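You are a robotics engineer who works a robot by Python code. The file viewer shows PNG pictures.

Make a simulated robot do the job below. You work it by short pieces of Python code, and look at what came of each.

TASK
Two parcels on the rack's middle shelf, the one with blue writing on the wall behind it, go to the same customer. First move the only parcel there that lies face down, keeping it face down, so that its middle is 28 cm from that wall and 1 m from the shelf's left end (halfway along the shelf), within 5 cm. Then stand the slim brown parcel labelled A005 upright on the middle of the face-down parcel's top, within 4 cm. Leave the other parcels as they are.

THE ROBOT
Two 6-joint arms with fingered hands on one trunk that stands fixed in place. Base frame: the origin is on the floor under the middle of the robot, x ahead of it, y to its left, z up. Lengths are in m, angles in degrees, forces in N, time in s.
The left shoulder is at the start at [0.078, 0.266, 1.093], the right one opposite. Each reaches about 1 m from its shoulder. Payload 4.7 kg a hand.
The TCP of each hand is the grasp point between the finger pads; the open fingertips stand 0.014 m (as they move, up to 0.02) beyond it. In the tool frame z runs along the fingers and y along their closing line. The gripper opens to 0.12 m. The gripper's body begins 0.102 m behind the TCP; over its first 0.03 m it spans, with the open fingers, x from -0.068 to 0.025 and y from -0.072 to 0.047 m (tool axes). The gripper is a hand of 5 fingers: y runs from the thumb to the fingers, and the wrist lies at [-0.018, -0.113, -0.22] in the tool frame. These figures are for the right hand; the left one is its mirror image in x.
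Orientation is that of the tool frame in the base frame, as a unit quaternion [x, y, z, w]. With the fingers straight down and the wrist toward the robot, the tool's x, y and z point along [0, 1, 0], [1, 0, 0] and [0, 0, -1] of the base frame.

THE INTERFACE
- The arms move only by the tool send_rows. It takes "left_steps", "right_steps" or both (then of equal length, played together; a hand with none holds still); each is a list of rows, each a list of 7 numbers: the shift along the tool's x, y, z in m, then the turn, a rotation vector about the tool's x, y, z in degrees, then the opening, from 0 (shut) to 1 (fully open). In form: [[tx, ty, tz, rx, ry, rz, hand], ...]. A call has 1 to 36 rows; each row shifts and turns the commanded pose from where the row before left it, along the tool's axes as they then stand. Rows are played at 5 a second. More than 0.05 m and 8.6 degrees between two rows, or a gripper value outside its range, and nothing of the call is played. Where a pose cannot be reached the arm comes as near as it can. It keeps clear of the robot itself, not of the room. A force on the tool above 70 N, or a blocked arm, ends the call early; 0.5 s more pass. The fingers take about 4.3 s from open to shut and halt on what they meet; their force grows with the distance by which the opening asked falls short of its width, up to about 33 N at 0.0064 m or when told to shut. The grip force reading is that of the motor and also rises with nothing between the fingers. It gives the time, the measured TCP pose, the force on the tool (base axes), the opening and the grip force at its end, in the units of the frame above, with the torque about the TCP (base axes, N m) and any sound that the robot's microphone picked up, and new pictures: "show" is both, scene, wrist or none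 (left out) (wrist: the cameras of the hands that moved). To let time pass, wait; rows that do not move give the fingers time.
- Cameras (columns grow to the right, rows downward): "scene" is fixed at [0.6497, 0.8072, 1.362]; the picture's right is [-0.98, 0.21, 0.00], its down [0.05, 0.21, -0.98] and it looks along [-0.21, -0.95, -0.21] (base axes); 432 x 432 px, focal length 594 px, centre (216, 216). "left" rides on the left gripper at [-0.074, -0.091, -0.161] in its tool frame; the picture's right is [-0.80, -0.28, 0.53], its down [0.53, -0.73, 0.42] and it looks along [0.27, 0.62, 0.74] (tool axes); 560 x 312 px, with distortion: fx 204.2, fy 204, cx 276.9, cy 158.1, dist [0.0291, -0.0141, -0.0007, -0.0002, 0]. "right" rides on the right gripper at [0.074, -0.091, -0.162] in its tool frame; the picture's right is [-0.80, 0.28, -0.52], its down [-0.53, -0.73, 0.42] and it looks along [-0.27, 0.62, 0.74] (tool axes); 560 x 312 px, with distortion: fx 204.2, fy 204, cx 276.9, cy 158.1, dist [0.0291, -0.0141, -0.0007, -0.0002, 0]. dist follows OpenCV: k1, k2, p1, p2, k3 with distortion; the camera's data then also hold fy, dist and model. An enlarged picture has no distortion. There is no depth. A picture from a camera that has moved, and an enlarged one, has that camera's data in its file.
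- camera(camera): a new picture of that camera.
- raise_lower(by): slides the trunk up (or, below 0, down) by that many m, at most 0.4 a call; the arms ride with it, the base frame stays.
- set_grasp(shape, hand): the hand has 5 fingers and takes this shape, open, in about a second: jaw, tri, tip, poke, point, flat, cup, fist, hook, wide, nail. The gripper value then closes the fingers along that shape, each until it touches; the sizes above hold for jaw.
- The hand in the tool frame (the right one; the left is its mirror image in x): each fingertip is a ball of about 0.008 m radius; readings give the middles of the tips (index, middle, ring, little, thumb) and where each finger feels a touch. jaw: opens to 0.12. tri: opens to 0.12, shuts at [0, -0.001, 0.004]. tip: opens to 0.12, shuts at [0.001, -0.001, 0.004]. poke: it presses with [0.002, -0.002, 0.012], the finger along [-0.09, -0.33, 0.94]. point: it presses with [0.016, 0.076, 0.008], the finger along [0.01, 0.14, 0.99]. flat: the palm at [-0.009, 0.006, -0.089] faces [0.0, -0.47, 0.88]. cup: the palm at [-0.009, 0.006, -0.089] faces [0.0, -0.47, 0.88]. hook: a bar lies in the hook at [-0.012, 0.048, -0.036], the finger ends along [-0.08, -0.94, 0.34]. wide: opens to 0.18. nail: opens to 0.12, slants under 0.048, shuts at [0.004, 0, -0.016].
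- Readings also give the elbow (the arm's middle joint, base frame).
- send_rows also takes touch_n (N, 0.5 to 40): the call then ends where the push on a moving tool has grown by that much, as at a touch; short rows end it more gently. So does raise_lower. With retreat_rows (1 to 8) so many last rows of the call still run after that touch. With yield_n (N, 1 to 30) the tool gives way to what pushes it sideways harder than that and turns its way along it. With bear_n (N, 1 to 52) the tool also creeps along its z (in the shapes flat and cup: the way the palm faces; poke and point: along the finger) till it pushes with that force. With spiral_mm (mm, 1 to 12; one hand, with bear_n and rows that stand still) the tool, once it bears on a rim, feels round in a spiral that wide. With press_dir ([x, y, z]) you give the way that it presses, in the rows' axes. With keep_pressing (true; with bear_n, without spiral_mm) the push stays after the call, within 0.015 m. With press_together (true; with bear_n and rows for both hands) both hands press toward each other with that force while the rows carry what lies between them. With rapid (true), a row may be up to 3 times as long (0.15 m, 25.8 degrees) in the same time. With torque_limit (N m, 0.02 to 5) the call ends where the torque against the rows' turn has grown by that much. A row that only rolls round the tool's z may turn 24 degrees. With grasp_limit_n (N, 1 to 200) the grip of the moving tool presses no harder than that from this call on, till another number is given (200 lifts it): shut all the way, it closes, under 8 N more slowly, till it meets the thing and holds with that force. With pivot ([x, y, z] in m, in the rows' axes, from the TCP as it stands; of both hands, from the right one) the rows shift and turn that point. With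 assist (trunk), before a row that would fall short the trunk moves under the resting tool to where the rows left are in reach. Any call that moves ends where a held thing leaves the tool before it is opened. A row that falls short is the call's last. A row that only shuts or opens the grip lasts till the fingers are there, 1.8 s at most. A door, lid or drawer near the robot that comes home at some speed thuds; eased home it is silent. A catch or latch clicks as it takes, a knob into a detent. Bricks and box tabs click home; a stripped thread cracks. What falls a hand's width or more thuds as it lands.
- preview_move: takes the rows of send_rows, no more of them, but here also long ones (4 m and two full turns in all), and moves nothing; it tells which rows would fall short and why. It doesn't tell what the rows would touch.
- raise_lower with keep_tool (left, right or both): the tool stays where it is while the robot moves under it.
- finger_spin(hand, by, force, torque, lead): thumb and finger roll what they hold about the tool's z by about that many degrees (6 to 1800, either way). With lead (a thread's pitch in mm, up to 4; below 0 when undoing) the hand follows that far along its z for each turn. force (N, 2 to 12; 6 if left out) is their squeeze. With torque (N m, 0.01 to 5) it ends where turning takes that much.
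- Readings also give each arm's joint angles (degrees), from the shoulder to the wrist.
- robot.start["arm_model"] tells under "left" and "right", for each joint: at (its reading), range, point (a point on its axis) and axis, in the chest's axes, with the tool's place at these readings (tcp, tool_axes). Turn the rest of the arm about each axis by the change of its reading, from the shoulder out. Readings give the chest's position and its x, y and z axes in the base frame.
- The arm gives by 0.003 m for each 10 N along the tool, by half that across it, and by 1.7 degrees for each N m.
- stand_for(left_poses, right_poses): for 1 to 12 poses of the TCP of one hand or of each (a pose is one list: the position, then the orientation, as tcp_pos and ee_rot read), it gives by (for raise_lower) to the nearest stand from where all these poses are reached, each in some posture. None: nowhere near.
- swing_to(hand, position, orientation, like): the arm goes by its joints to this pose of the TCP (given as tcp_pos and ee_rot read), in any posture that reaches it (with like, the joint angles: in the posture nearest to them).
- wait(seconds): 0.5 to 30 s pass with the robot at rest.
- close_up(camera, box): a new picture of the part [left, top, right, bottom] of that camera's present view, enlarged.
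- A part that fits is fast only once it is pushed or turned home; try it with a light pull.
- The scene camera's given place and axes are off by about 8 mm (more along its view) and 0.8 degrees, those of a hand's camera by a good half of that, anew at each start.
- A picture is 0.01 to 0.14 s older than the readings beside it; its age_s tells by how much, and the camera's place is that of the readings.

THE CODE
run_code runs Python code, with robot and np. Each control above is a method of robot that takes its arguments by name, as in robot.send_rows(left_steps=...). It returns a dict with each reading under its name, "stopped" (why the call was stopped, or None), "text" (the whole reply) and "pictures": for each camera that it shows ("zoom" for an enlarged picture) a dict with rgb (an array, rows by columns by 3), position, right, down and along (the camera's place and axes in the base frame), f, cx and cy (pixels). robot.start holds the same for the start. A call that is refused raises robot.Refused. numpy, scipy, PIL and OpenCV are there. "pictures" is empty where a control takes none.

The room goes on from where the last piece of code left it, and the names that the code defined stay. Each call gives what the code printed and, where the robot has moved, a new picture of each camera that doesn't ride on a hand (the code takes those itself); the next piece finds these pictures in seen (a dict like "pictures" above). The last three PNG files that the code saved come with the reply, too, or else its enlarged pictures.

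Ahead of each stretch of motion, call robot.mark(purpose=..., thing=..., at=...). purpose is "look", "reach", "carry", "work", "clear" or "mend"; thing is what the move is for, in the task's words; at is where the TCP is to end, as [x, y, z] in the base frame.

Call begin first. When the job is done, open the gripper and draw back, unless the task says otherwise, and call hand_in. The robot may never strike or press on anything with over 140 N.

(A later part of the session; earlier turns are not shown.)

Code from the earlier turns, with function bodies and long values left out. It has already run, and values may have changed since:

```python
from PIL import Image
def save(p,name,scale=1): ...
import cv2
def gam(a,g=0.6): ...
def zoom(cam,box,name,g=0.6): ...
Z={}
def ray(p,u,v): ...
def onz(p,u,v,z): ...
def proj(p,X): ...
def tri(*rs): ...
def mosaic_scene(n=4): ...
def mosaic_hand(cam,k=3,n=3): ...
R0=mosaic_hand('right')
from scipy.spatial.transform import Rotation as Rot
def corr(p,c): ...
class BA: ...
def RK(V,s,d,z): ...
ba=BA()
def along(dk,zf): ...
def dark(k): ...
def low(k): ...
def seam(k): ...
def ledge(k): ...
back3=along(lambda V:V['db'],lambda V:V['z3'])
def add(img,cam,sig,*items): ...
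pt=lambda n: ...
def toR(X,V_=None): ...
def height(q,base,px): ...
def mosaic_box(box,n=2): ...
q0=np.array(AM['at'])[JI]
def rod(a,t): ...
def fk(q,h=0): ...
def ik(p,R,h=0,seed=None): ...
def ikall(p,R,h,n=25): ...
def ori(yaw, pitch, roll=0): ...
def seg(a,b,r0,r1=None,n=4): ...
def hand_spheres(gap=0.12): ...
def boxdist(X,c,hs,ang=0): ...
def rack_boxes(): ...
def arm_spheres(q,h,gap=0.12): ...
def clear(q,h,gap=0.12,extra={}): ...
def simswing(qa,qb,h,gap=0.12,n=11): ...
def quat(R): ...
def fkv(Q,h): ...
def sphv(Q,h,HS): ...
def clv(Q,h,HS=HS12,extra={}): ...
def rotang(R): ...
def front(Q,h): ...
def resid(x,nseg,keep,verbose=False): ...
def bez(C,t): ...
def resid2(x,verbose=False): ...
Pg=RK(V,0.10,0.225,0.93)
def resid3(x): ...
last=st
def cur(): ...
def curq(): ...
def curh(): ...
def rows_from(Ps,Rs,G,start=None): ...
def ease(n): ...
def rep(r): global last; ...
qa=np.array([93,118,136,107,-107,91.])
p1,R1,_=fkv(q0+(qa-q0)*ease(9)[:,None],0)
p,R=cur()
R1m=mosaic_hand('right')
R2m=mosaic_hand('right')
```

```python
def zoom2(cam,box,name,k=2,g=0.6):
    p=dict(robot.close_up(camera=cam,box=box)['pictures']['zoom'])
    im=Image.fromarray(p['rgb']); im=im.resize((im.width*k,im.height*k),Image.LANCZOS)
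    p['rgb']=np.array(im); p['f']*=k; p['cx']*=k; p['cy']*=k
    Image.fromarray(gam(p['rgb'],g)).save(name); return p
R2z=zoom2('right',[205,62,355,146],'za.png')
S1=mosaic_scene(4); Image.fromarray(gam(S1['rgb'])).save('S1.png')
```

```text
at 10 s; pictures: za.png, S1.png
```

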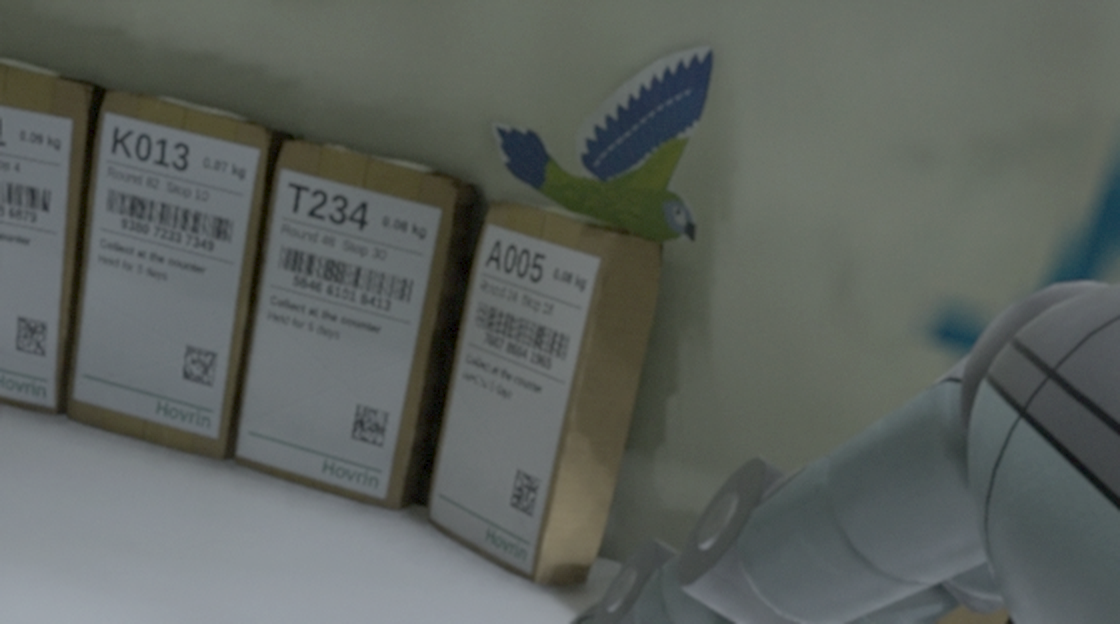

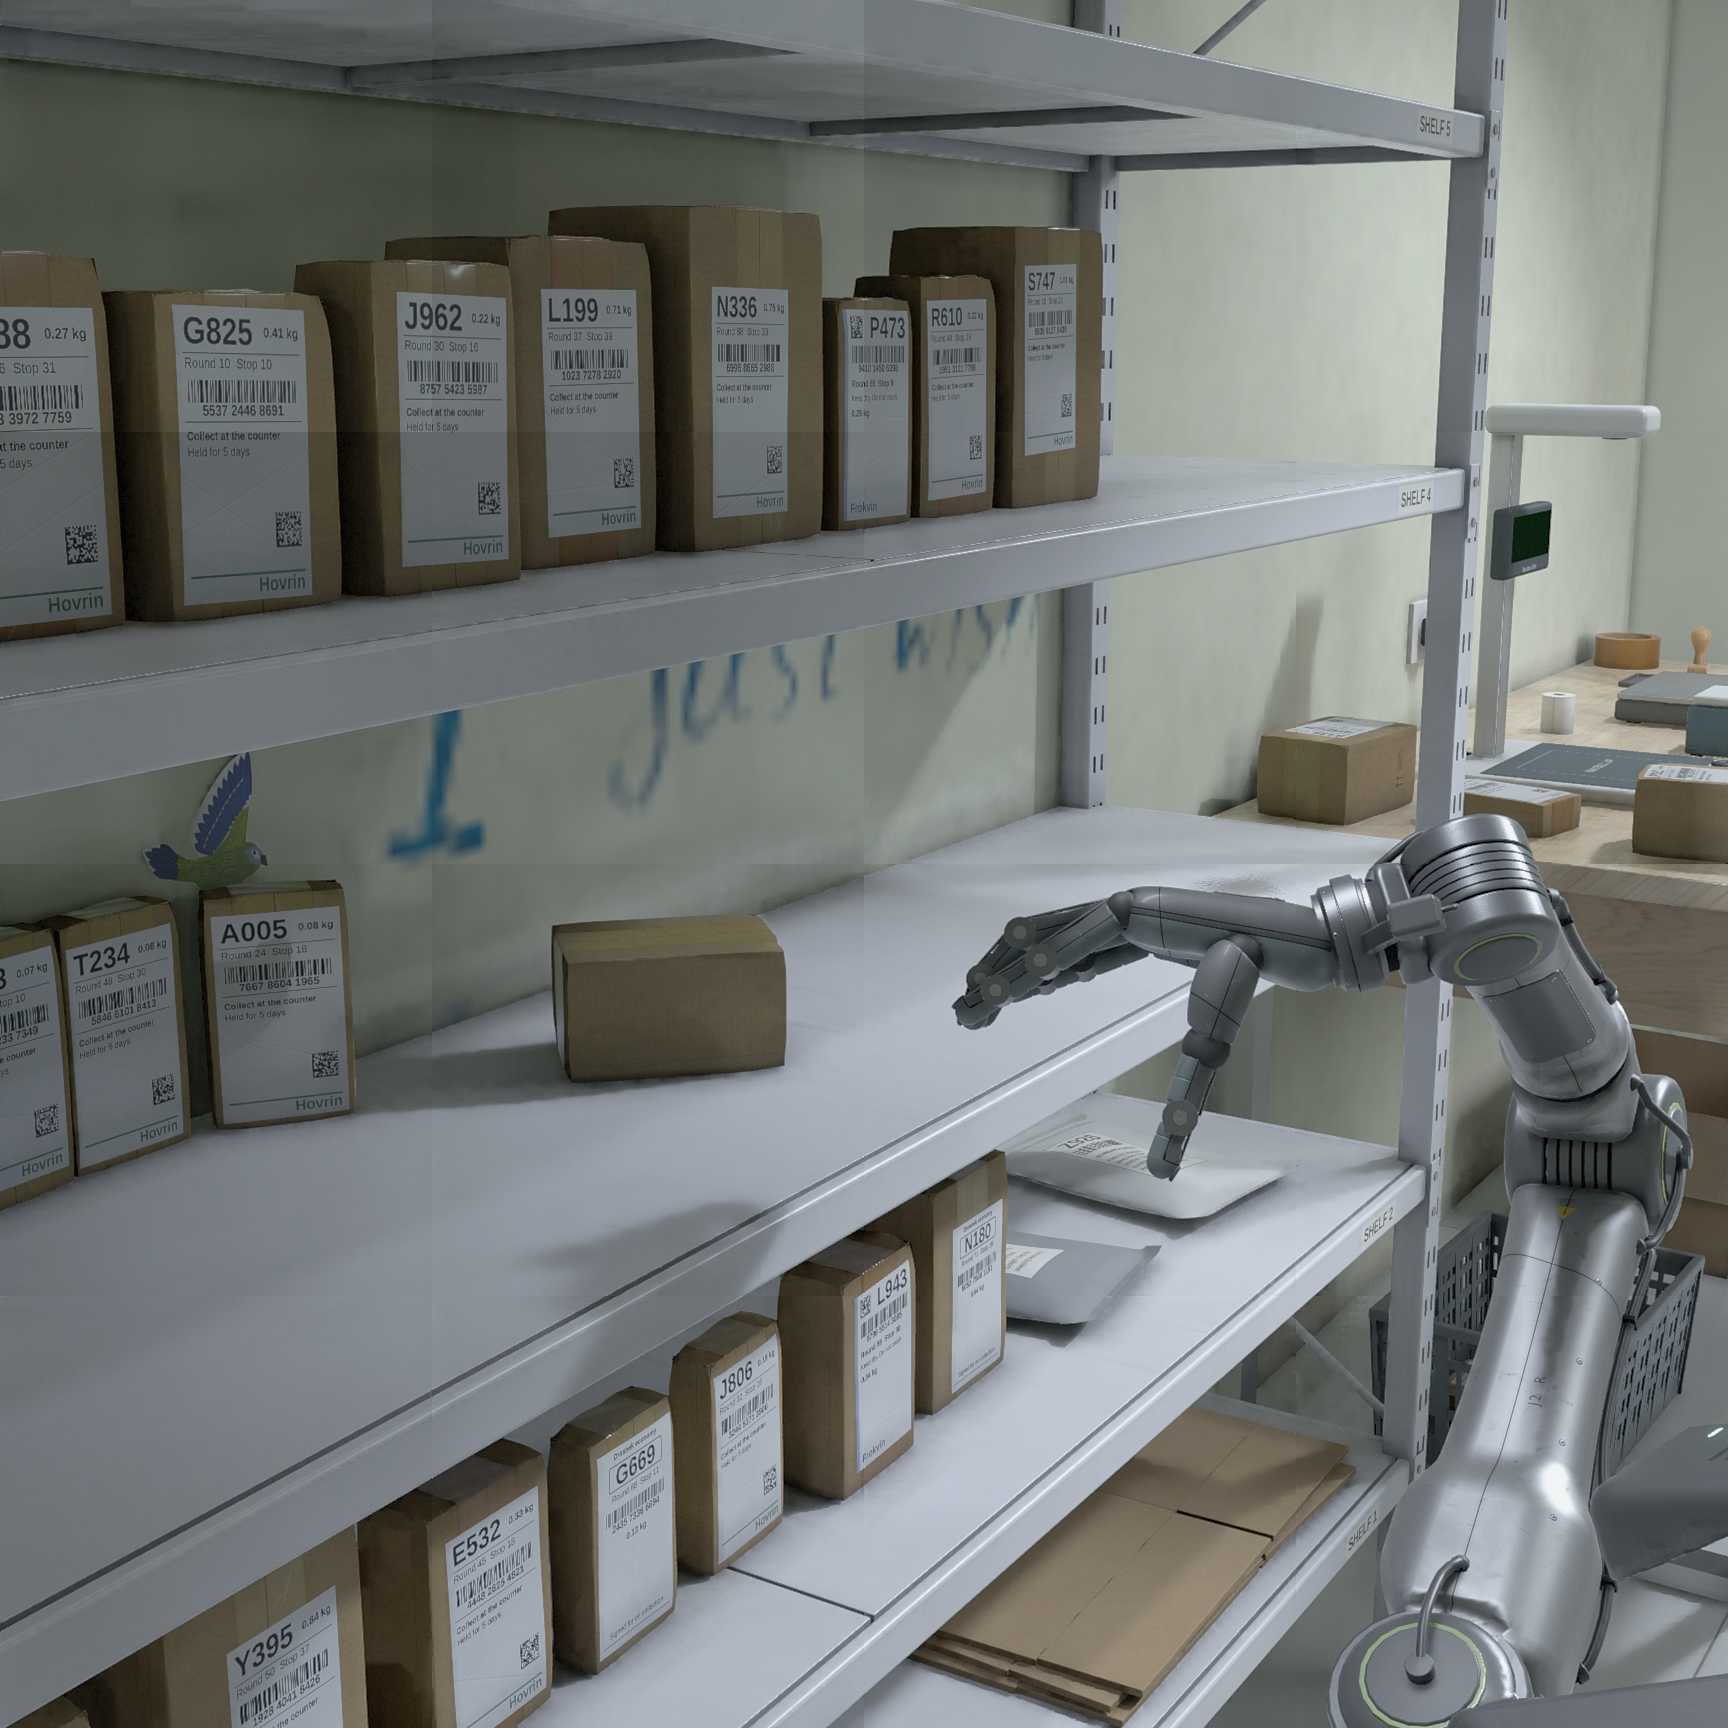

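```python
ba.var(FD=[0.096,0.229,-0.777],FDs=[0.143,0.095,0.08],A=[-0.136,0.356,-0.656],As=[0.083,0.033,0.151],lab=[0.037,0.005,0.137],beak=[-0.1,1.02],wing=[-0.1,1.08],tail=[-0.18,1.03],dw=0.4)
def bpt(V,k,a,b,z):
    s,d,ph=V[k]; return RK(V,s+a*np.cos(ph)-b*np.sin(ph),d+a*np.sin(ph)+b*np.cos(ph),V['z3']+z)
def cor(k,i,j,t,ks=None):
    ks=ks or k+'s'
    return lambda V:bpt(V,k,i*V[ks][0]/2,j*V[ks][1]/2,t*V[ks][2])
def labp(i,t): return lambda V:bpt(V,'A',i*V['lab'][0],-V['As'][1]/2,V['lab'][1+t])
wp=lambda n:(lambda V:RK(V,V[n][0],V['dw'],V[n][1]))
def x2(p):
    p=dict(p); p['f']*=2;p['cx']*=2;p['cy']*=2; return p
Za,Zb=x2(Z['a']),x2(Z['b'])
add(Za,'cs',4,('lTL','p',labp(-1,1),(265,202)),('lTR','p',labp(1,1),(640,170)),('lBR','p',labp(1,0),(671,763)),('lBL','p',labp(-1,0),(302,805)),
 ('Ablt','p',cor('A',-1,1,1),(231,125)),('Abrt','p',cor('A',1,1,1),(631,93)),('Aflb','p',cor('A',-1,-1,0),(287,822)),('Afrb','p',cor('A',1,-1,0),(686,775)),('beak','p',wp('beak'),(430,52)))
add(R2z,'cr',5,('lTL','p',labp(-1,1),(490,224)),('lTR','p',labp(1,1),(600,258)),('lBR','p',labp(1,0),(529,575)),('lBL','p',labp(-1,0),(432,519)),
 ('Afrb','p',cor('A',1,-1,0),(537,583)),('Abrb','p',cor('A',1,1,0),(587,583)),('Abrt','p',cor('A',1,1,1),(663,243)),('beak','p',wp('beak'),(694,241)),('wing','p',wp('wing'),(711,51)),('tail','p',wp('tail'),(498,127)))
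add(S1,'cs',2.5,('wing','p',wp('wing'),(248,753)),('tail','p',wp('tail'),(145,851)),('d2','l',dark(2),[(1408,1166)]),('l4','l',low(4),[(1455,510)]))
add(Zb,'cs',7,*[('FD%d%d%d'%c,'p',cor('FD',*c),px) for c,px in [((-1,-1,0),(149,661)),((-1,-1,1),(141,317)),((1,-1,0),(771,611)),((1,-1,1),(770,279)),((-1,1,1),(93,204)),((1,1,1),(690,172))]])
add(R1m,'cr',2,*[('FD%d%d%d'%c,'p',cor('FD',*c),px) for c,px in [((1,-1,0),(913,922)),((1,-1,1),(932,868)),((1,1,1),(1010,833)),((1,1,0),(991,882))]],
 ('a','p',pt('a'),(666,326)),('b','p',pt('b'),(640,494)),('c','p',pt('c'),(559,465)),('d','p',pt('d'),(755,339)),('e','p',pt('e'),(855,363)),('d4','l',dark(4),[(0,353),(858,672),(1258,822)]),('s4','l',seam(4),[(858,672),(892,590)]),('d3','l',dark(3),[(0,655),(555,935)]))
add(R2m,'cr',2,('d3','l',dark(3),[(0,298),(884,627)]),('d2','l',dark(2),[(0,589),(700,935)]),('s2','l',seam(2),[(807,875),(788,935)]))
p,R=cur(); tips=np.array(last['right_fingertips'])@R.T+p
add(S1,'cs',4,('thumb','p',lambda V,X=tips[4]:X,(1163,1163)),('index','p',lambda V,X=tips[0]:X,(974,1015)))
ba.obs[:]=[o for o in ba.obs if o[0] not in ('le3',) and not (o[0]=='l3' and o[2]=='cs')]
V=ba.solve()
```

```text
code6:37: RuntimeWarning: invalid value encountered in sqrt
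  V=s.unpack(r.x); sd=s.unpack(np.sqrt(np.diag(np.linalg.pinv(r.jac.T@r.jac))))
d3 cs [-0.8 -1.8  1.5]
d4 cs [-0.3  0.2]
d2 cs [ 0.  -1.7  1.1]
s2 cs [-1.6 -0.2]
s4 cs [-1.8 -0.4]
l4 cs [ 0.8 -0.4 -1.6]
b3 cs [-1.2  3.2 -1.5 -0.3]
a cs [0.3 3. ]
b cs [-0.5 -1. ]
c cs [0.8 1.9]
d cs [0.  0.1]
e cs [-0.3 -0.5]
fr cs [0. 0.]
d3 cl [0.7 2.4]
d2 cl [-1.2 -3.1]
d1 cl [-0.  -1.2]
l3 cl [-0.3  1.4]
tile cl [ 0.1 -0.2]
ft cl [0. 0.]
d3 cr [-0.2 -7.3 -2.4  0.2]
d4 cr [ 1.9  0.5 -0.3 -0.9]
d2 cr [-2.  -1.8 -1.4]
s2 cr [2.1 1.7]
d1 cr [-0.6  0.9  3. ]
s1 cr [-3.6 -3.4]
l4 cr [-1.5  0.3]
tile cr [-0.2 -0. ]
a cr [ 1.7 -1.3]
b cr [-1.1 -0.5]
c cr [ 0.2 -1. ]
d cr [-0.1 -0.1]
e cr [ 0.8 -0.5]
lTL cs [-0.4 -0.9]
lTR cs [ 0.  -1.2]
lBR cs [-1.3 -0.6]
lBL cs [0.4 0. ]
Ablt cs [-0.4 -0.2]
Abrt cs [ 0.5 -1.1]
Aflb cs [0.6 0.6]
Afrb cs [-0.4  1. ]
beak cs [ 0.6 -0.8]
lTL cr [-0.7  2.3]
lTR cr [1.2 4.5]
lBR cr [1.3 1.9]
lBL cr [-0.9  0.3]
Afrb cr [-3.9  4.3]
Abrb cr [-3.6  3.7]
Abrt cr [1.6 4.4]
beak cr [-2.5  1.7]
wing cr [-0.3  3.1]
tail cr [-0.   0.2]
wing cs [-0.4 -1.2]
tail cs [-0.  -0.1]
d2 cs [-2.7]
l4 cs [0.1]
FD-1-10 cs [ 0.6 -2.7]
FD-1-11 cs [-0.8  3. ]
FD1-10 cs [0.9 4. ]
FD1-11 cs [-0.3  3.9]
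FD-111 cs [0.3 2.3]
FD111 cs [-3.4  1.5]
FD1-10 cr [-1.3  0.9]
FD1-11 cr [ 2.1 -1.8]
FD111 cr [ 3.  -1.6]
FD110 cr [-2.   2.9]
a cr [-0.4  1.8]
b cr [1.4 0.6]
c cr [ 0.8 -0.8]
d cr [ 0.3 -0.2]
e cr [-0.6  3.2]
d4 cr [-0.  -0.8  0. ]
s4 cr [-1.5 -0.1]
d3 cr [2.4 0.4]
d3 cr [ 0.2 19.2]
d2 cr [-0.2  8.7]
s2 cr [1.1 3. ]
thumb cs [-0.3 -2.6]
index cs [-4.5 -7.2]
cs [ 0.0007 -0.0006  0.0038 -0.0138  0.0013 -0.0011] +- [0.0046 0.0025 0.0037 0.0017 0.0033 0.002 ]
cl [-0.0024 -0.0026 -0.0039  0.0009  0.0019  0.0005] +- [0.0031 0.0029 0.0033 0.0035 0.004  0.0033]
cr [-0.0006 -0.0036  0.0036 -0.008  -0.0034 -0.0039] +- [0.0015 0.0014 0.002  0.002  0.0021 0.0021]
th -0.7849 +- 0.003
s0 0.1124 +- 0.0025
d0 0.6092 +- 0.0018
z1 0.2614 +- 0.0064
z2 0.5648 +- 0.0024
z3 0.8746 +- 0.0018
z4 1.2274 +- 0.0015
df -0.0095 +- 0.0017
hb 0.0346 +- 0.0012
db 0.3899 +- 0.0035
sl 57.4151 +- nan
tile [0.8598 0.3589] +- [0.0049 0.0047]
a [ 0.5612 -0.4354  1.3707] +- [0.0018 0.002  0.0016]
b [ 0.564  -0.4329  1.24  ] +- [0.0017 0.0021 0.0017]
c [ 0.6189 -0.3807  1.2413] +- [0.0017 0.0021 0.0017]
d [ 0.5383 -0.4934  1.3752] +- [0.0018 0.0021 0.0016]
e [ 0.4818 -0.5443  1.3757] +- [0.0017 0.0022 0.0016]
ft [-0.9752 -0.0139] +- [0.0073 0.0059]
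fr [ 0.9669 -0.0215] +- [0.0064 0.0042]
FD [ 0.0896  0.2248 -0.7742] +- [0.0016 0.0015 0.0109]
FDs [0.1417 0.1027 0.0784] +- [0.0013 0.0026 0.0011]
A [-0.1456  0.346  -0.6303] +- [0.0012 0.0015 0.0167]
As [0.083  0.0282 0.1445] +- [0.0008 0.0023 0.001 ]
lab [0.0383 0.0035 0.1345] +- [0.0004 0.0008 0.0008]
beak [-0.1041  1.0206] +- [0.0017 0.0019]
wing [-0.1153  1.0958] +- [0.0018 0.0021]
tail [-0.2008  1.0484] +- [0.0018 0.0021]
dw 0.3927 +- 0.0019
at 10 s; pictures: none, as the robot has not moved
```

```python
def draw(img,cam,name,boxes=('FD','A'),extra=None):
    q=corr(img,V[cam]); im=gam(img['rgb']).copy()
    def ln(A,B,c):
        X=A+(B-A)*np.linspace(0,1,40)[:,None]; X=X[(X-q['position'])@q['along']>0.03]
        if len(X)>1: cv2.polylines(im,[(proj(q,X)*16-8).astype(np.int32)],False,c,1,cv2.LINE_AA,4)
    for k in (2,3,4): ln(*dark(k)(V),(255,0,0))
    ln(*low(4)(V),(255,0,255)); ln(*back3(V),(255,0,255))
    for k in boxes:
        ks='FDs' if k[0]=='F' else 'As'
        C=[(i,j,t) for i in(-1,1) for j in(-1,1) for t in (0,1)]
        for a in C:
            for b in C:
                if a<b and sum(x!=y for x,y in zip(a,b))==1: ln(cor(k,*a,ks)(V),cor(k,*b,ks)(V),(0,255,0))
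    if extra is not None:
        for u,v in proj(q,extra): cv2.circle(im,(int(u),int(v)),3,(255,255,0),-1)
    Image.fromarray(im).save(name)
def autoline(img,cam,fn,ss,w=14):
    q=corr(img,V[cam]); A,B=fn(V); g=cv2.GaussianBlur(img['rgb'].astype(np.float32).mean(2),(0,0),1); out=[]
    from scipy.ndimage import map_coordinates as mc
    for s in ss:
        X=A+(B-A)*(s+1)/2; a,b=proj(q,[X,X+(B-A)*1e-3]); t=(b-a)/np.linalg.norm(b-a); n=np.array([-t[1],t[0]])
        if not(20<a[0]<g.shape[1]-20 and 20<a[1]<g.shape[0]-20): continue
        o=np.arange(-w,w+.1,0.25); pr_=0
        for k in range(-6,7):
            Pp=a+o[:,None]*n+k*t; pr_=pr_+mc(g,[Pp[:,1]-.5,Pp[:,0]-.5],order=1)
        i=np.argmin(pr_); out.append((round(s,2),o[i],tuple(np.round(a+o[i]*n,1))))
    return out
for nm,img in [('R0',R0),('R1',R1m),('R2',R2m)]:
    for k in (2,3,4): print(nm,k,[(float(a),float(b)) for a,b,c in autoline(img,'cr',dark(k),np.arange(-0.8,0.3,0.1),22)])
draw(R2m,'cr','R2.png')
```

```text
R0 2 [(-0.8, -0.75), (-0.7, -0.5), (-0.6, -0.5), (-0.5, -0.5), (-0.4, -0.5), (-0.3, -0.25), (-0.2, -0.25), (-0.1, 0.0), (-0.0, -0.25), (0.1, 0.25)]
R0 3 [(-0.8, -0.5), (-0.7, -0.5), (-0.6, -0.25), (-0.5, -0.5), (-0.4, -0.5), (-0.3, 0.0), (-0.2, 0.25), (-0.1, 0.25), (-0.0, 0.25), (0.1, 17.5)]
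R0 4 [(-0.3, 0.5), (-0.2, 0.5), (-0.1, 3.5), (-0.0, 22.0), (0.1, -0.5)]
R1 2 [(-0.8, 4.5), (-0.7, 4.25)]
R1 3 [(-0.8, 2.75), (-0.7, 2.75), (-0.6, 2.75), (-0.5, 2.5), (-0.4, 2.5), (-0.3, 2.75)]
R1 4 [(-0.7, 1.0), (-0.6, 0.75), (-0.5, 0.75), (-0.4, 0.5), (-0.3, 0.25), (-0.2, 0.0), (-0.1, -0.5), (-0.0, -1.25), (0.1, -6.0), (0.2, -1.75)]
R2 2 [(-0.7, 0.0), (-0.6, 0.0), (-0.5, -0.25), (-0.4, -0.5), (-0.3, -0.5), (-0.2, -0.25), (-0.1, -0.25)]
R2 3 [(-0.6, 0.25), (-0.5, 0.0), (-0.4, -0.25), (-0.3, -0.75), (-0.2, -1.25), (-0.1, -1.5), (-0.0, -2.0), (0.1, -20.5), (0.2, -15.0)]
R2 4 []
at 10 s; pictures: R2.png
```

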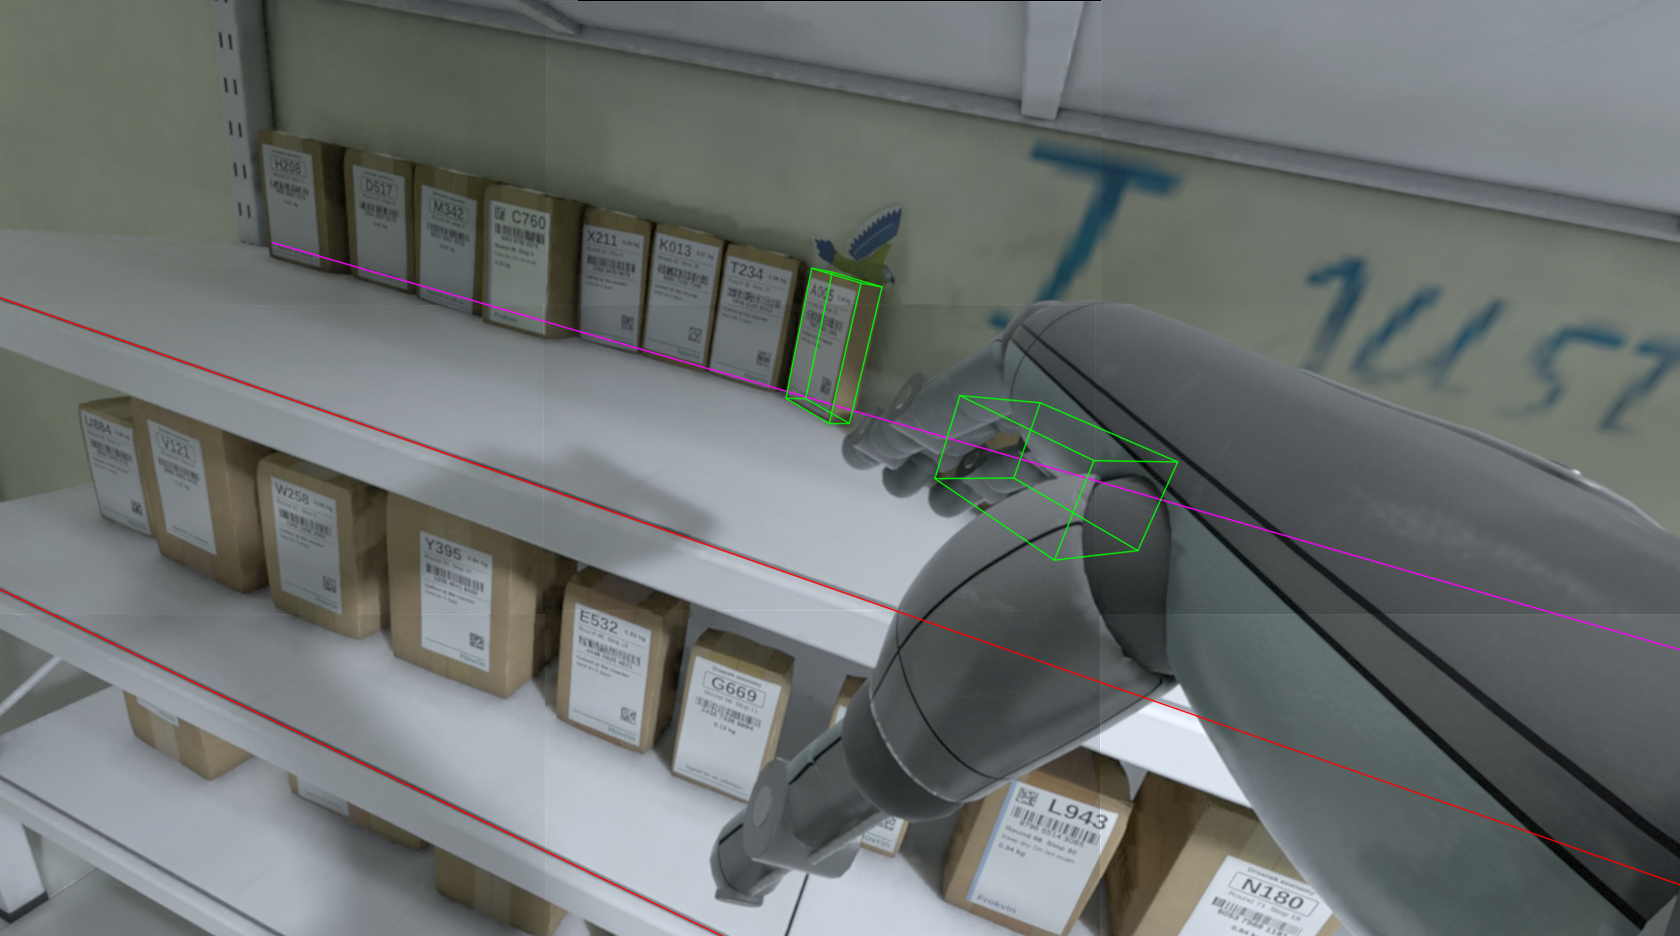

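```python
ba.obs[:]=[o for o in ba.obs if not (o[2]=='cr' and o[0] in ('d2','d3','d4'))]
for img in [R0,R1m,R2m]:
    for k in (2,3,4):
        px=[c for a,b,c in autoline(img,'cr',dark(k),np.arange(-0.8,0.3,0.2),22) if abs(b)<5]
        if px: add(img,'cr',2,('d%d'%k,'l',dark(k),px))
ba.v.pop('sl')
V=ba.solve(False)
rep(robot.set_grasp(shape='wide',hand='right'))
print(last['right_fingertips'])
H1=mosaic_box([220,190,370,340],3)
p,R=cur(); Hc=corr(H1,V['cs']); im=gam(H1['rgb']).copy()
for y in np.arange(-0.16,0.121,0.02):
    for z in np.arange(-0.24,0.021,0.02):
        u,v=proj(Hc,p+R@[0.005,y,z])[0]
        cv2.circle(im,(int(u),int(v)),3,(255,0,0) if abs(y)<1e-6 or abs(z)<1e-6 else (255,255,0),-1)
Image.fromarray(im).save('H0.png')
```

```text
cs [ 0.0007 -0.0005  0.0071 -0.0133  0.0014 -0.0006] +- [0.0045 0.0025 0.0034 0.0017 0.0032 0.002 ]
cl [-0.0021 -0.0025 -0.0031  0.0023  0.0014 -0.0009] +- [0.003  0.0029 0.0031 0.0036 0.004  0.0033]
cr [-0.0015 -0.0024  0.0033 -0.0058 -0.0012 -0.0036] +- [0.0016 0.0013 0.0019 0.0017 0.0021 0.002 ]
th -0.7849 +- 0.0029
s0 0.1122 +- 0.0024
d0 0.6088 +- 0.0018
z1 0.2675 +- 0.0059
z2 0.5676 +- 0.002
z3 0.8759 +- 0.0016
z4 1.2275 +- 0.0015
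df -0.0101 +- 0.0018
hb 0.0343 +- 0.0012
db 0.3896 +- 0.0035
tile [0.8628 0.3581] +- [0.005  0.0046]
a [ 0.5604 -0.4353  1.3709] +- [0.0018 0.002  0.0016]
b [ 0.5632 -0.4328  1.2403] +- [0.0016 0.0021 0.0017]
c [ 0.618  -0.3808  1.2417] +- [0.0017 0.0021 0.0017]
d [ 0.5375 -0.4933  1.3754] +- [0.0017 0.0021 0.0016]
e [ 0.4811 -0.5443  1.3758] +- [0.0017 0.0022 0.0016]
ft [-0.9766 -0.0109] +- [0.0073 0.0058]
fr [ 0.9705 -0.019 ] +- [0.0061 0.0041]
FD [ 0.0898  0.2245 -0.775 ] +- [0.0016 0.0015 0.0109]
FDs [0.1414 0.1027 0.0782] +- [0.0013 0.0026 0.001 ]
A [-0.1447  0.3455 -0.6317] +- [0.0012 0.0015 0.0167]
As [0.0828 0.0281 0.1441] +- [0.0008 0.0023 0.001 ]
lab [0.0382 0.0034 0.1341] +- [0.0004 0.0008 0.0008]
beak [-0.1033  1.0215] +- [0.0017 0.0018]
wing [-0.1144  1.0965] +- [0.0018 0.0021]
tail [-0.1998  1.0492] +- [0.0018 0.002 ]
dw 0.3922 +- 0.0019
stopped None t 10.5
tcp [ 0.2616 -0.4149  0.9436] rack [-0.0036 -0.1305  0.9436] z [ 0.6563  0.0675 -0.7514] y [ 0.6492 -0.5579  0.517 ]
q [ 68.6 145.5 116.9 115.  -77.9  71.3] h -0.4992 F [0.0, 0.3, 0.7] gap 0.1782 gf 0.1
[[0.0065, 0.0969, -0.0184], [-0.0124, 0.0977, -0.017], [-0.0329, 0.0981, -0.0223], [-0.0546, 0.0897, -0.0414], [0.0002, -0.0989, -0.0183]]
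at 10 s; pictures: scene, H0.png
```

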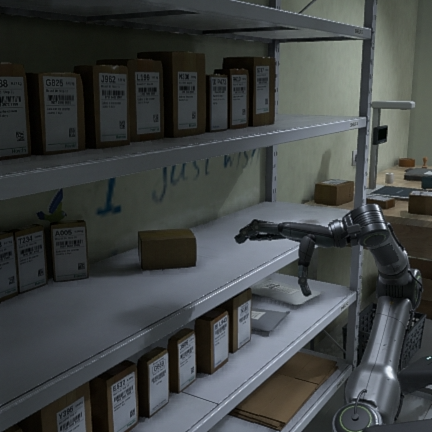

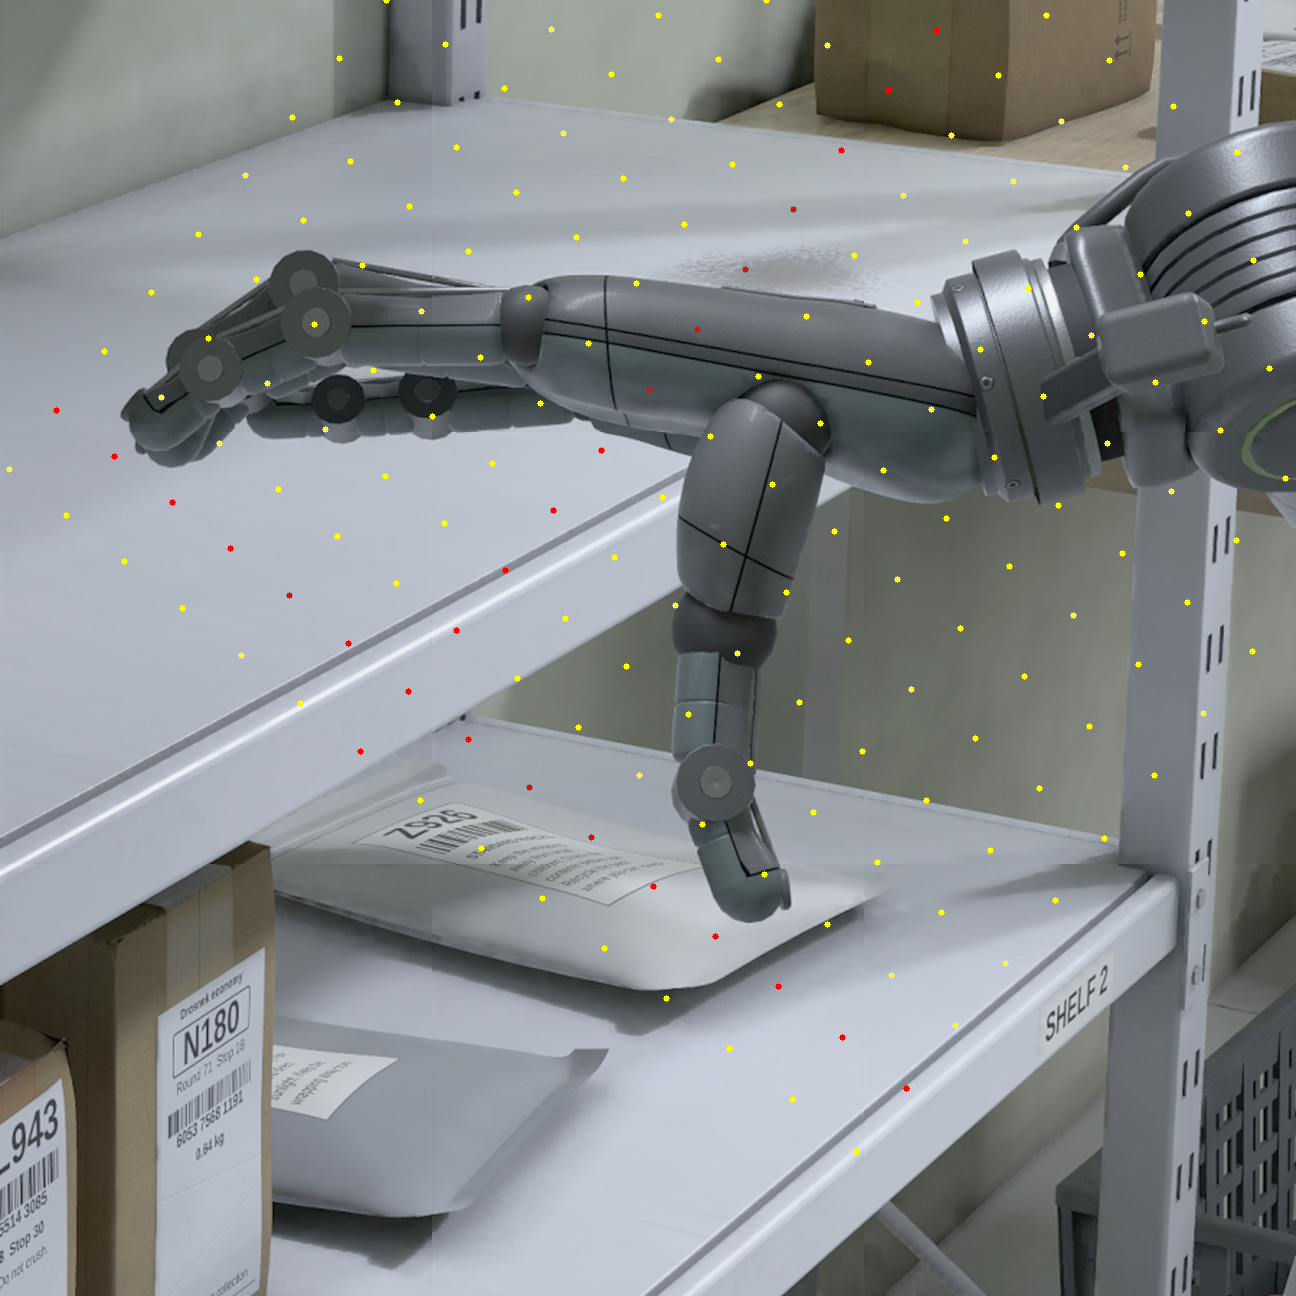

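```python
def wide_spheres(gap):
    y=gap/2+0.009; S=[]
    for x,zt,ym,yp,zp in [(0.007,-0.016,0.036,0.078,-0.058),(-0.013,-0.015,0.04,0.088,-0.065),(-0.033,-0.02,0.036,0.082,-0.062),(-0.054,-0.036,0.025,0.06,-0.068)]:
        S+=seg([x,ym,-0.094],[x,yp,zp],0.011)+seg([x,yp,zp],[x,y,zt],0.010,0.009)
    S+=seg([0,-0.036,-0.1],[0,-0.057,-0.062],0.019,0.014)+seg([0,-0.06,-0.057],[0,-y,-0.016],0.012,0.01)
    for x in [0.008,-0.018,-0.045]: S+=seg([x,0.025,-0.1],[x,-0.05,-0.138],0.019,0.022)
    S+=[np.r_[-0.018,-0.066,-0.16,0.036],np.r_[-0.018,-0.113,-0.22,0.052],np.r_[0.077,-0.098,-0.17,0.022]]
    return np.array(S)
def boxof(k,ks): return (np.array([V[k][0],V[k][1],V['z3']+V[ks][2]/2]),V[ks]/2,V[k][2])
def rack_boxes():
    B={}
    for k,z in [(2,V['z2']),(3,V['z3']),(4,V['z4']),(5,1.57)]:
        B['sh%d'%k]=(np.array([0,0.2,z-0.018]),np.array([1,0.212,0.018]),0)
    B['wall']=(np.array([0,0.5+0.39,1]),np.array([2,0.5,1]),0)
    B['p4']=(np.array([0,0.23,1.33]),np.array([1,0.16,0.11]),0)
    B['p2']=(np.array([0,0.23,0.66]),np.array([1,0.18,0.11]),0)
    B['row']=(np.array([-0.6,0.375,0.95]),np.array([0.393,0.016,0.074]),0)
    return B
FDbox=boxof('FD','FDs'); FDc=bpt(V,'FD',0,0,0); ztop=V['z3']+V['FDs'][2]; print(FDc,ztop)
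yawFD=np.degrees(np.arctan2(*(bpt(V,'FD',-1,0,0)-FDc)[[1,0]])); print(yawFD)
HF=curh()
for p_ in [45,50,55]:
  for back,up,dy in [(0,-0.03,0),(0.04,-0.01,0),(0.02,0.02,0),(0.02,0.025,0.05),(0.07,0.0,0),(0.09,0.0,0.02),(0.09,0.02,0.05)]:
    q,e=ik(np.r_[FDc[:2]+[-back,dy],ztop+up],ori(yawFD,p_),HF,[40,135,100,90,-80,90])
    print(p_,back,up,dy,q.round(0),round(e,4),clv(q[None],HF,wide_spheres(0.14))[0],clv(q[None],HF,wide_spheres(0.14),{'FD':FDbox})[0])
```

```text
[ 0.4467 -0.7319  0.8759] 0.9540764460140119
0.6214436772430345
45 0 -0.03 0 [ 32. 129.  80.  89. -84.  96.] 0.0 [0.0264] [0.001]
45 0.04 -0.01 0 [ 39. 128.  79.  87. -90.  92.] 0.0 [0.0464] [0.0137]
45 0.02 0.02 0 [ 25. 137.  70.  99. -80.  88.] 0.0 [0.0208] [0.0205]
45 0.02 0.025 0.05 [ 26. 141.  77. 101. -81.  94.] 0.0 [0.0158] [0.0068]
45 0.07 0.0 0 [ 45. 128.  79.  86. -95.  90.] 0.0 [0.0408] [0.0224]
45 0.09 0.0 0.02 [  50.  126.   84.   84. -100.   92.] 0.0 [0.0408] [0.0219]
45 0.09 0.02 0.05 [ 43. 134.  83.  93. -95.  94.] 0.0 [0.0208] [0.0208]
50 0 -0.03 0 [ 24. 134.  76.  96. -82.  91.] 0.0 [0.032] [0.004]
50 0.04 -0.01 0 [ 31. 133.  75.  94. -88.  88.] 0.0 [0.0385] [0.0145]
50 0.02 0.02 0 [ 19. 140.  65. 105. -81.  83.] 0.0 [0.0085] [0.0085]
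50 0.02 0.025 0.05 [ 21. 144.  72. 106. -82.  89.] 0.0 [0.0035] [0.0035]
50 0.07 0.0 0 [ 36. 133.  75.  92. -92.  86.] 0.0 [0.0285] [0.0224]
50 0.09 0.0 0.02 [ 42. 132.  80.  90. -97.  88.] 0.0 [0.0341] [0.021]
50 0.09 0.02 0.05 [ 37. 138.  79.  97. -94.  89.] 0.0 [0.0157] [0.0157]
55 0 -0.03 0 [ 18. 138.  71. 101. -82.  86.] 0.0 [0.0366] [0.0043]
55 0.04 -0.01 0 [ 24. 137.  70.  99. -87.  83.] 0.0 [0.0256] [0.0154]
55 0.02 0.02 0 [ 13. 143.  60. 109. -83.  77.] 0.0 [-0.0044] [-0.0044]
55 0.02 0.025 0.05 [ 16. 146.  67. 110. -84.  83.] 0.0 [-0.0094] [-0.0094]
55 0.07 0.0 0 [ 29. 136.  71.  97. -92.  81.] 0.0 [0.0156] [0.0156]
55 0.09 0.0 0.02 [ 35. 136.  75.  95. -96.  84.] 0.0 [0.0186] [0.0186]
55 0.09 0.02 0.05 [ 31. 141.  75. 101. -94.  85.] 0.0 [0.0113] [0.0113]
at 10 s; pictures: none, as the robot has not moved
```

```python
from scipy.spatial.transform import Slerp
def chain(Ps,Rs,h,seed=None):
    q=curq() if seed is None else seed; Q=[];E=[]
    for p_,R_ in zip(Ps,Rs):
        q,e=ik(p_,R_,h,q+[0,1,0,0,0,0]); Q.append(q);E.append(e)
    return np.array(Q),np.array(E)
def curve(PC,RC,t):
    Ps=bez(PC,t); rv=[Rot.from_matrix(R_@RC[0].T).as_rotvec() for R_ in RC]
    return Ps,Rot.from_rotvec(bez(rv,t)).as_matrix()@RC[0]
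def detail(Q,h,HS,extra={}):
    X,r,p,R,pts=sphv(Q,h,HS); N,K,_=X.shape; Y=toR(X.reshape(-1,3)); B=rack_boxes(); B.update(extra)
    return {k:(boxdist(Y,*b).reshape(N,K)-r).min(1) for k,b in B.items()}
def show(Ps,Rs,h,HS,extra={},seed=None,step=1):
    Q,E=chain(Ps,Rs,h,seed); D=detail(Q,h,HS,extra)
    for i in list(range(0,len(Q)-1,step))+[len(Q)-1]:
        print(i,toR(Ps[i]).round(3),Q[i].round(0),E[i].round(4),{k:round(float(v[i]),3) for k,v in D.items() if v[i]<0.05})
    return Q
Rg=ori(yawFD,45); Ppre=np.r_[FDc[:2]+[-0.075,0.0],ztop]
p,R=cur()
Ps,Rs=curve([p,p+[0.02,-0.12,0.015],Ppre+[-0.04,0.06,0.005],Ppre],[R,Rg],ease(14))
Q=show(Ps,Rs,HF,wide_spheres(0.16),{'FD':FDbox})
G=np.linspace(1,0.78,15)[1:]
rows=rows_from(Ps,Rs,G); print(robot.preview_move(right_steps=rows)['text'])
```

```text
0 [ 0.005 -0.118  0.945] [ 69. 143. 116. 113. -81.  73.] 0.0 {}
1 [ 0.017 -0.101  0.948] [ 70. 140. 115. 110. -85.  75.] 0.0 {}
2 [ 0.03 -0.08  0.95] [ 71. 137. 113. 106. -89.  76.] 0.0 {}
3 [ 0.045 -0.056  0.952] [ 72. 133. 111. 102. -94.  78.] 0.0 {}
4 [ 0.06  -0.028  0.954] [ 72. 129. 109.  97. -99.  79.] 0.0 {}
5 [0.076 0.001 0.955] [  73.  124.  106.   91. -104.   80.] 0.0 {}
6 [0.091 0.031 0.956] [  74.  121.  102.   86. -108.   80.] 0.0 {}
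7 [0.104 0.06  0.957] [  73.  118.   99.   81. -111.   80.] 0.0 {'FD': 0.044}
8 [0.116 0.088 0.957] [  70.  118.   95.   79. -110.   81.] 0.0 {'FD': 0.037}
9 [0.125 0.112 0.957] [  65.  120.   91.   78. -107.   83.] 0.0 {'FD': 0.031}
10 [0.132 0.133 0.956] [  59.  122.   88.   80. -103.   85.] 0.0 {'sh4': 0.049, 'FD': 0.024}
11 [0.137 0.149 0.955] [  54.  124.   84.   81. -100.   87.] 0.0 {'sh4': 0.045, 'FD': 0.023}
12 [0.141 0.162 0.955] [ 49. 126.  82.  83. -98.  88.] 0.0 {'sh4': 0.043, 'FD': 0.028}
13 [0.143 0.171 0.954] [ 46. 127.  80.  85. -96.  89.] 0.0 {'sh4': 0.041, 'FD': 0.033}
every row is in reach
right fingertips at the last pose, as now bent (base frame): [[0.365, -0.828, 0.972], [0.351, -0.828, 0.957], [0.334, -0.83, 0.947], [0.305, -0.822, 0.946], [0.358, -0.631, 0.967]]
at 10 s; pictures: scene
```

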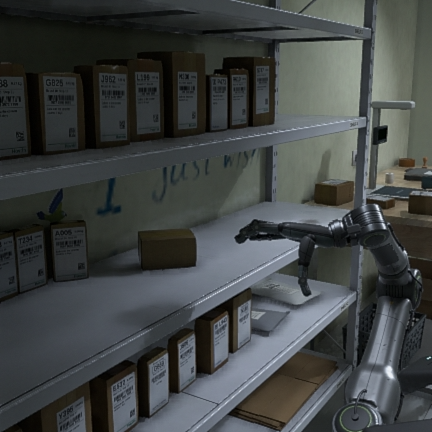

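```python
Ps,Rs=curve([p,p+[0.02,-0.12,0.022],Ppre+[-0.042,0.055,0.013],Ppre],[R,Rg],ease(14))
Q=show(Ps,Rs,HF,wide_spheres(0.16),{'FD':FDbox},step=2)
rep(robot.send_rows(right_steps=rows_from(Ps,Rs,G)))
print(last['right_fingertips'])
R3m=mosaic_hand('right'); draw(R3m,'cr','R3.png')
H2=mosaic_box([130,150,310,330],3); p,R=cur(); draw(H2,'cs','H2.png',extra=np.array(last['right_fingertips'])@R.T+p)
```

```text
0 [ 0.005 -0.118  0.946] [ 69. 143. 116. 113. -81.  73.] 0.0 {}
2 [ 0.03  -0.08   0.953] [ 70. 137. 113. 106. -89.  76.] 0.0 {}
4 [ 0.061 -0.028  0.959] [ 71. 130. 108.  97. -98.  78.] 0.0 {}
6 [0.093 0.032 0.962] [  71.  123.  101.   87. -105.   79.] 0.0 {}
8 [0.118 0.089 0.962] [  67.  121.   94.   81. -107.   81.] 0.0 {'FD': 0.042}
10 [0.134 0.133 0.959] [  58.  123.   87.   81. -102.   84.] 0.0 {'sh4': 0.046, 'FD': 0.027}
12 [0.141 0.162 0.956] [ 49. 126.  82.  83. -97.  88.] 0.0 {'sh4': 0.042, 'FD': 0.029}
13 [0.143 0.171 0.954] [ 46. 127.  80.  85. -96.  89.] 0.0 {'sh4': 0.041, 'FD': 0.033}
stopped None t 14.6
tcp [ 0.3723 -0.7308  0.9549] rack [0.1416 0.1711 0.9549] z [ 0.7074  0.0068 -0.7068] y [ 0.0089 -1.     -0.0006]
q [ 45.7 127.4  79.7  85.1 -95.6  89.7] h -0.4992 F [0.1, 0.3, 0.5] gap 0.1405 gf 0.1
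[[0.0071, 0.0775, -0.0019], [-0.0129, 0.0785, -0.0019], [-0.0318, 0.0786, -0.006], [-0.0513, 0.0759, -0.0275], [-0.0001, -0.0802, -0.0041]]
at 15 s; pictures: scene, R3.png, H2.png
```

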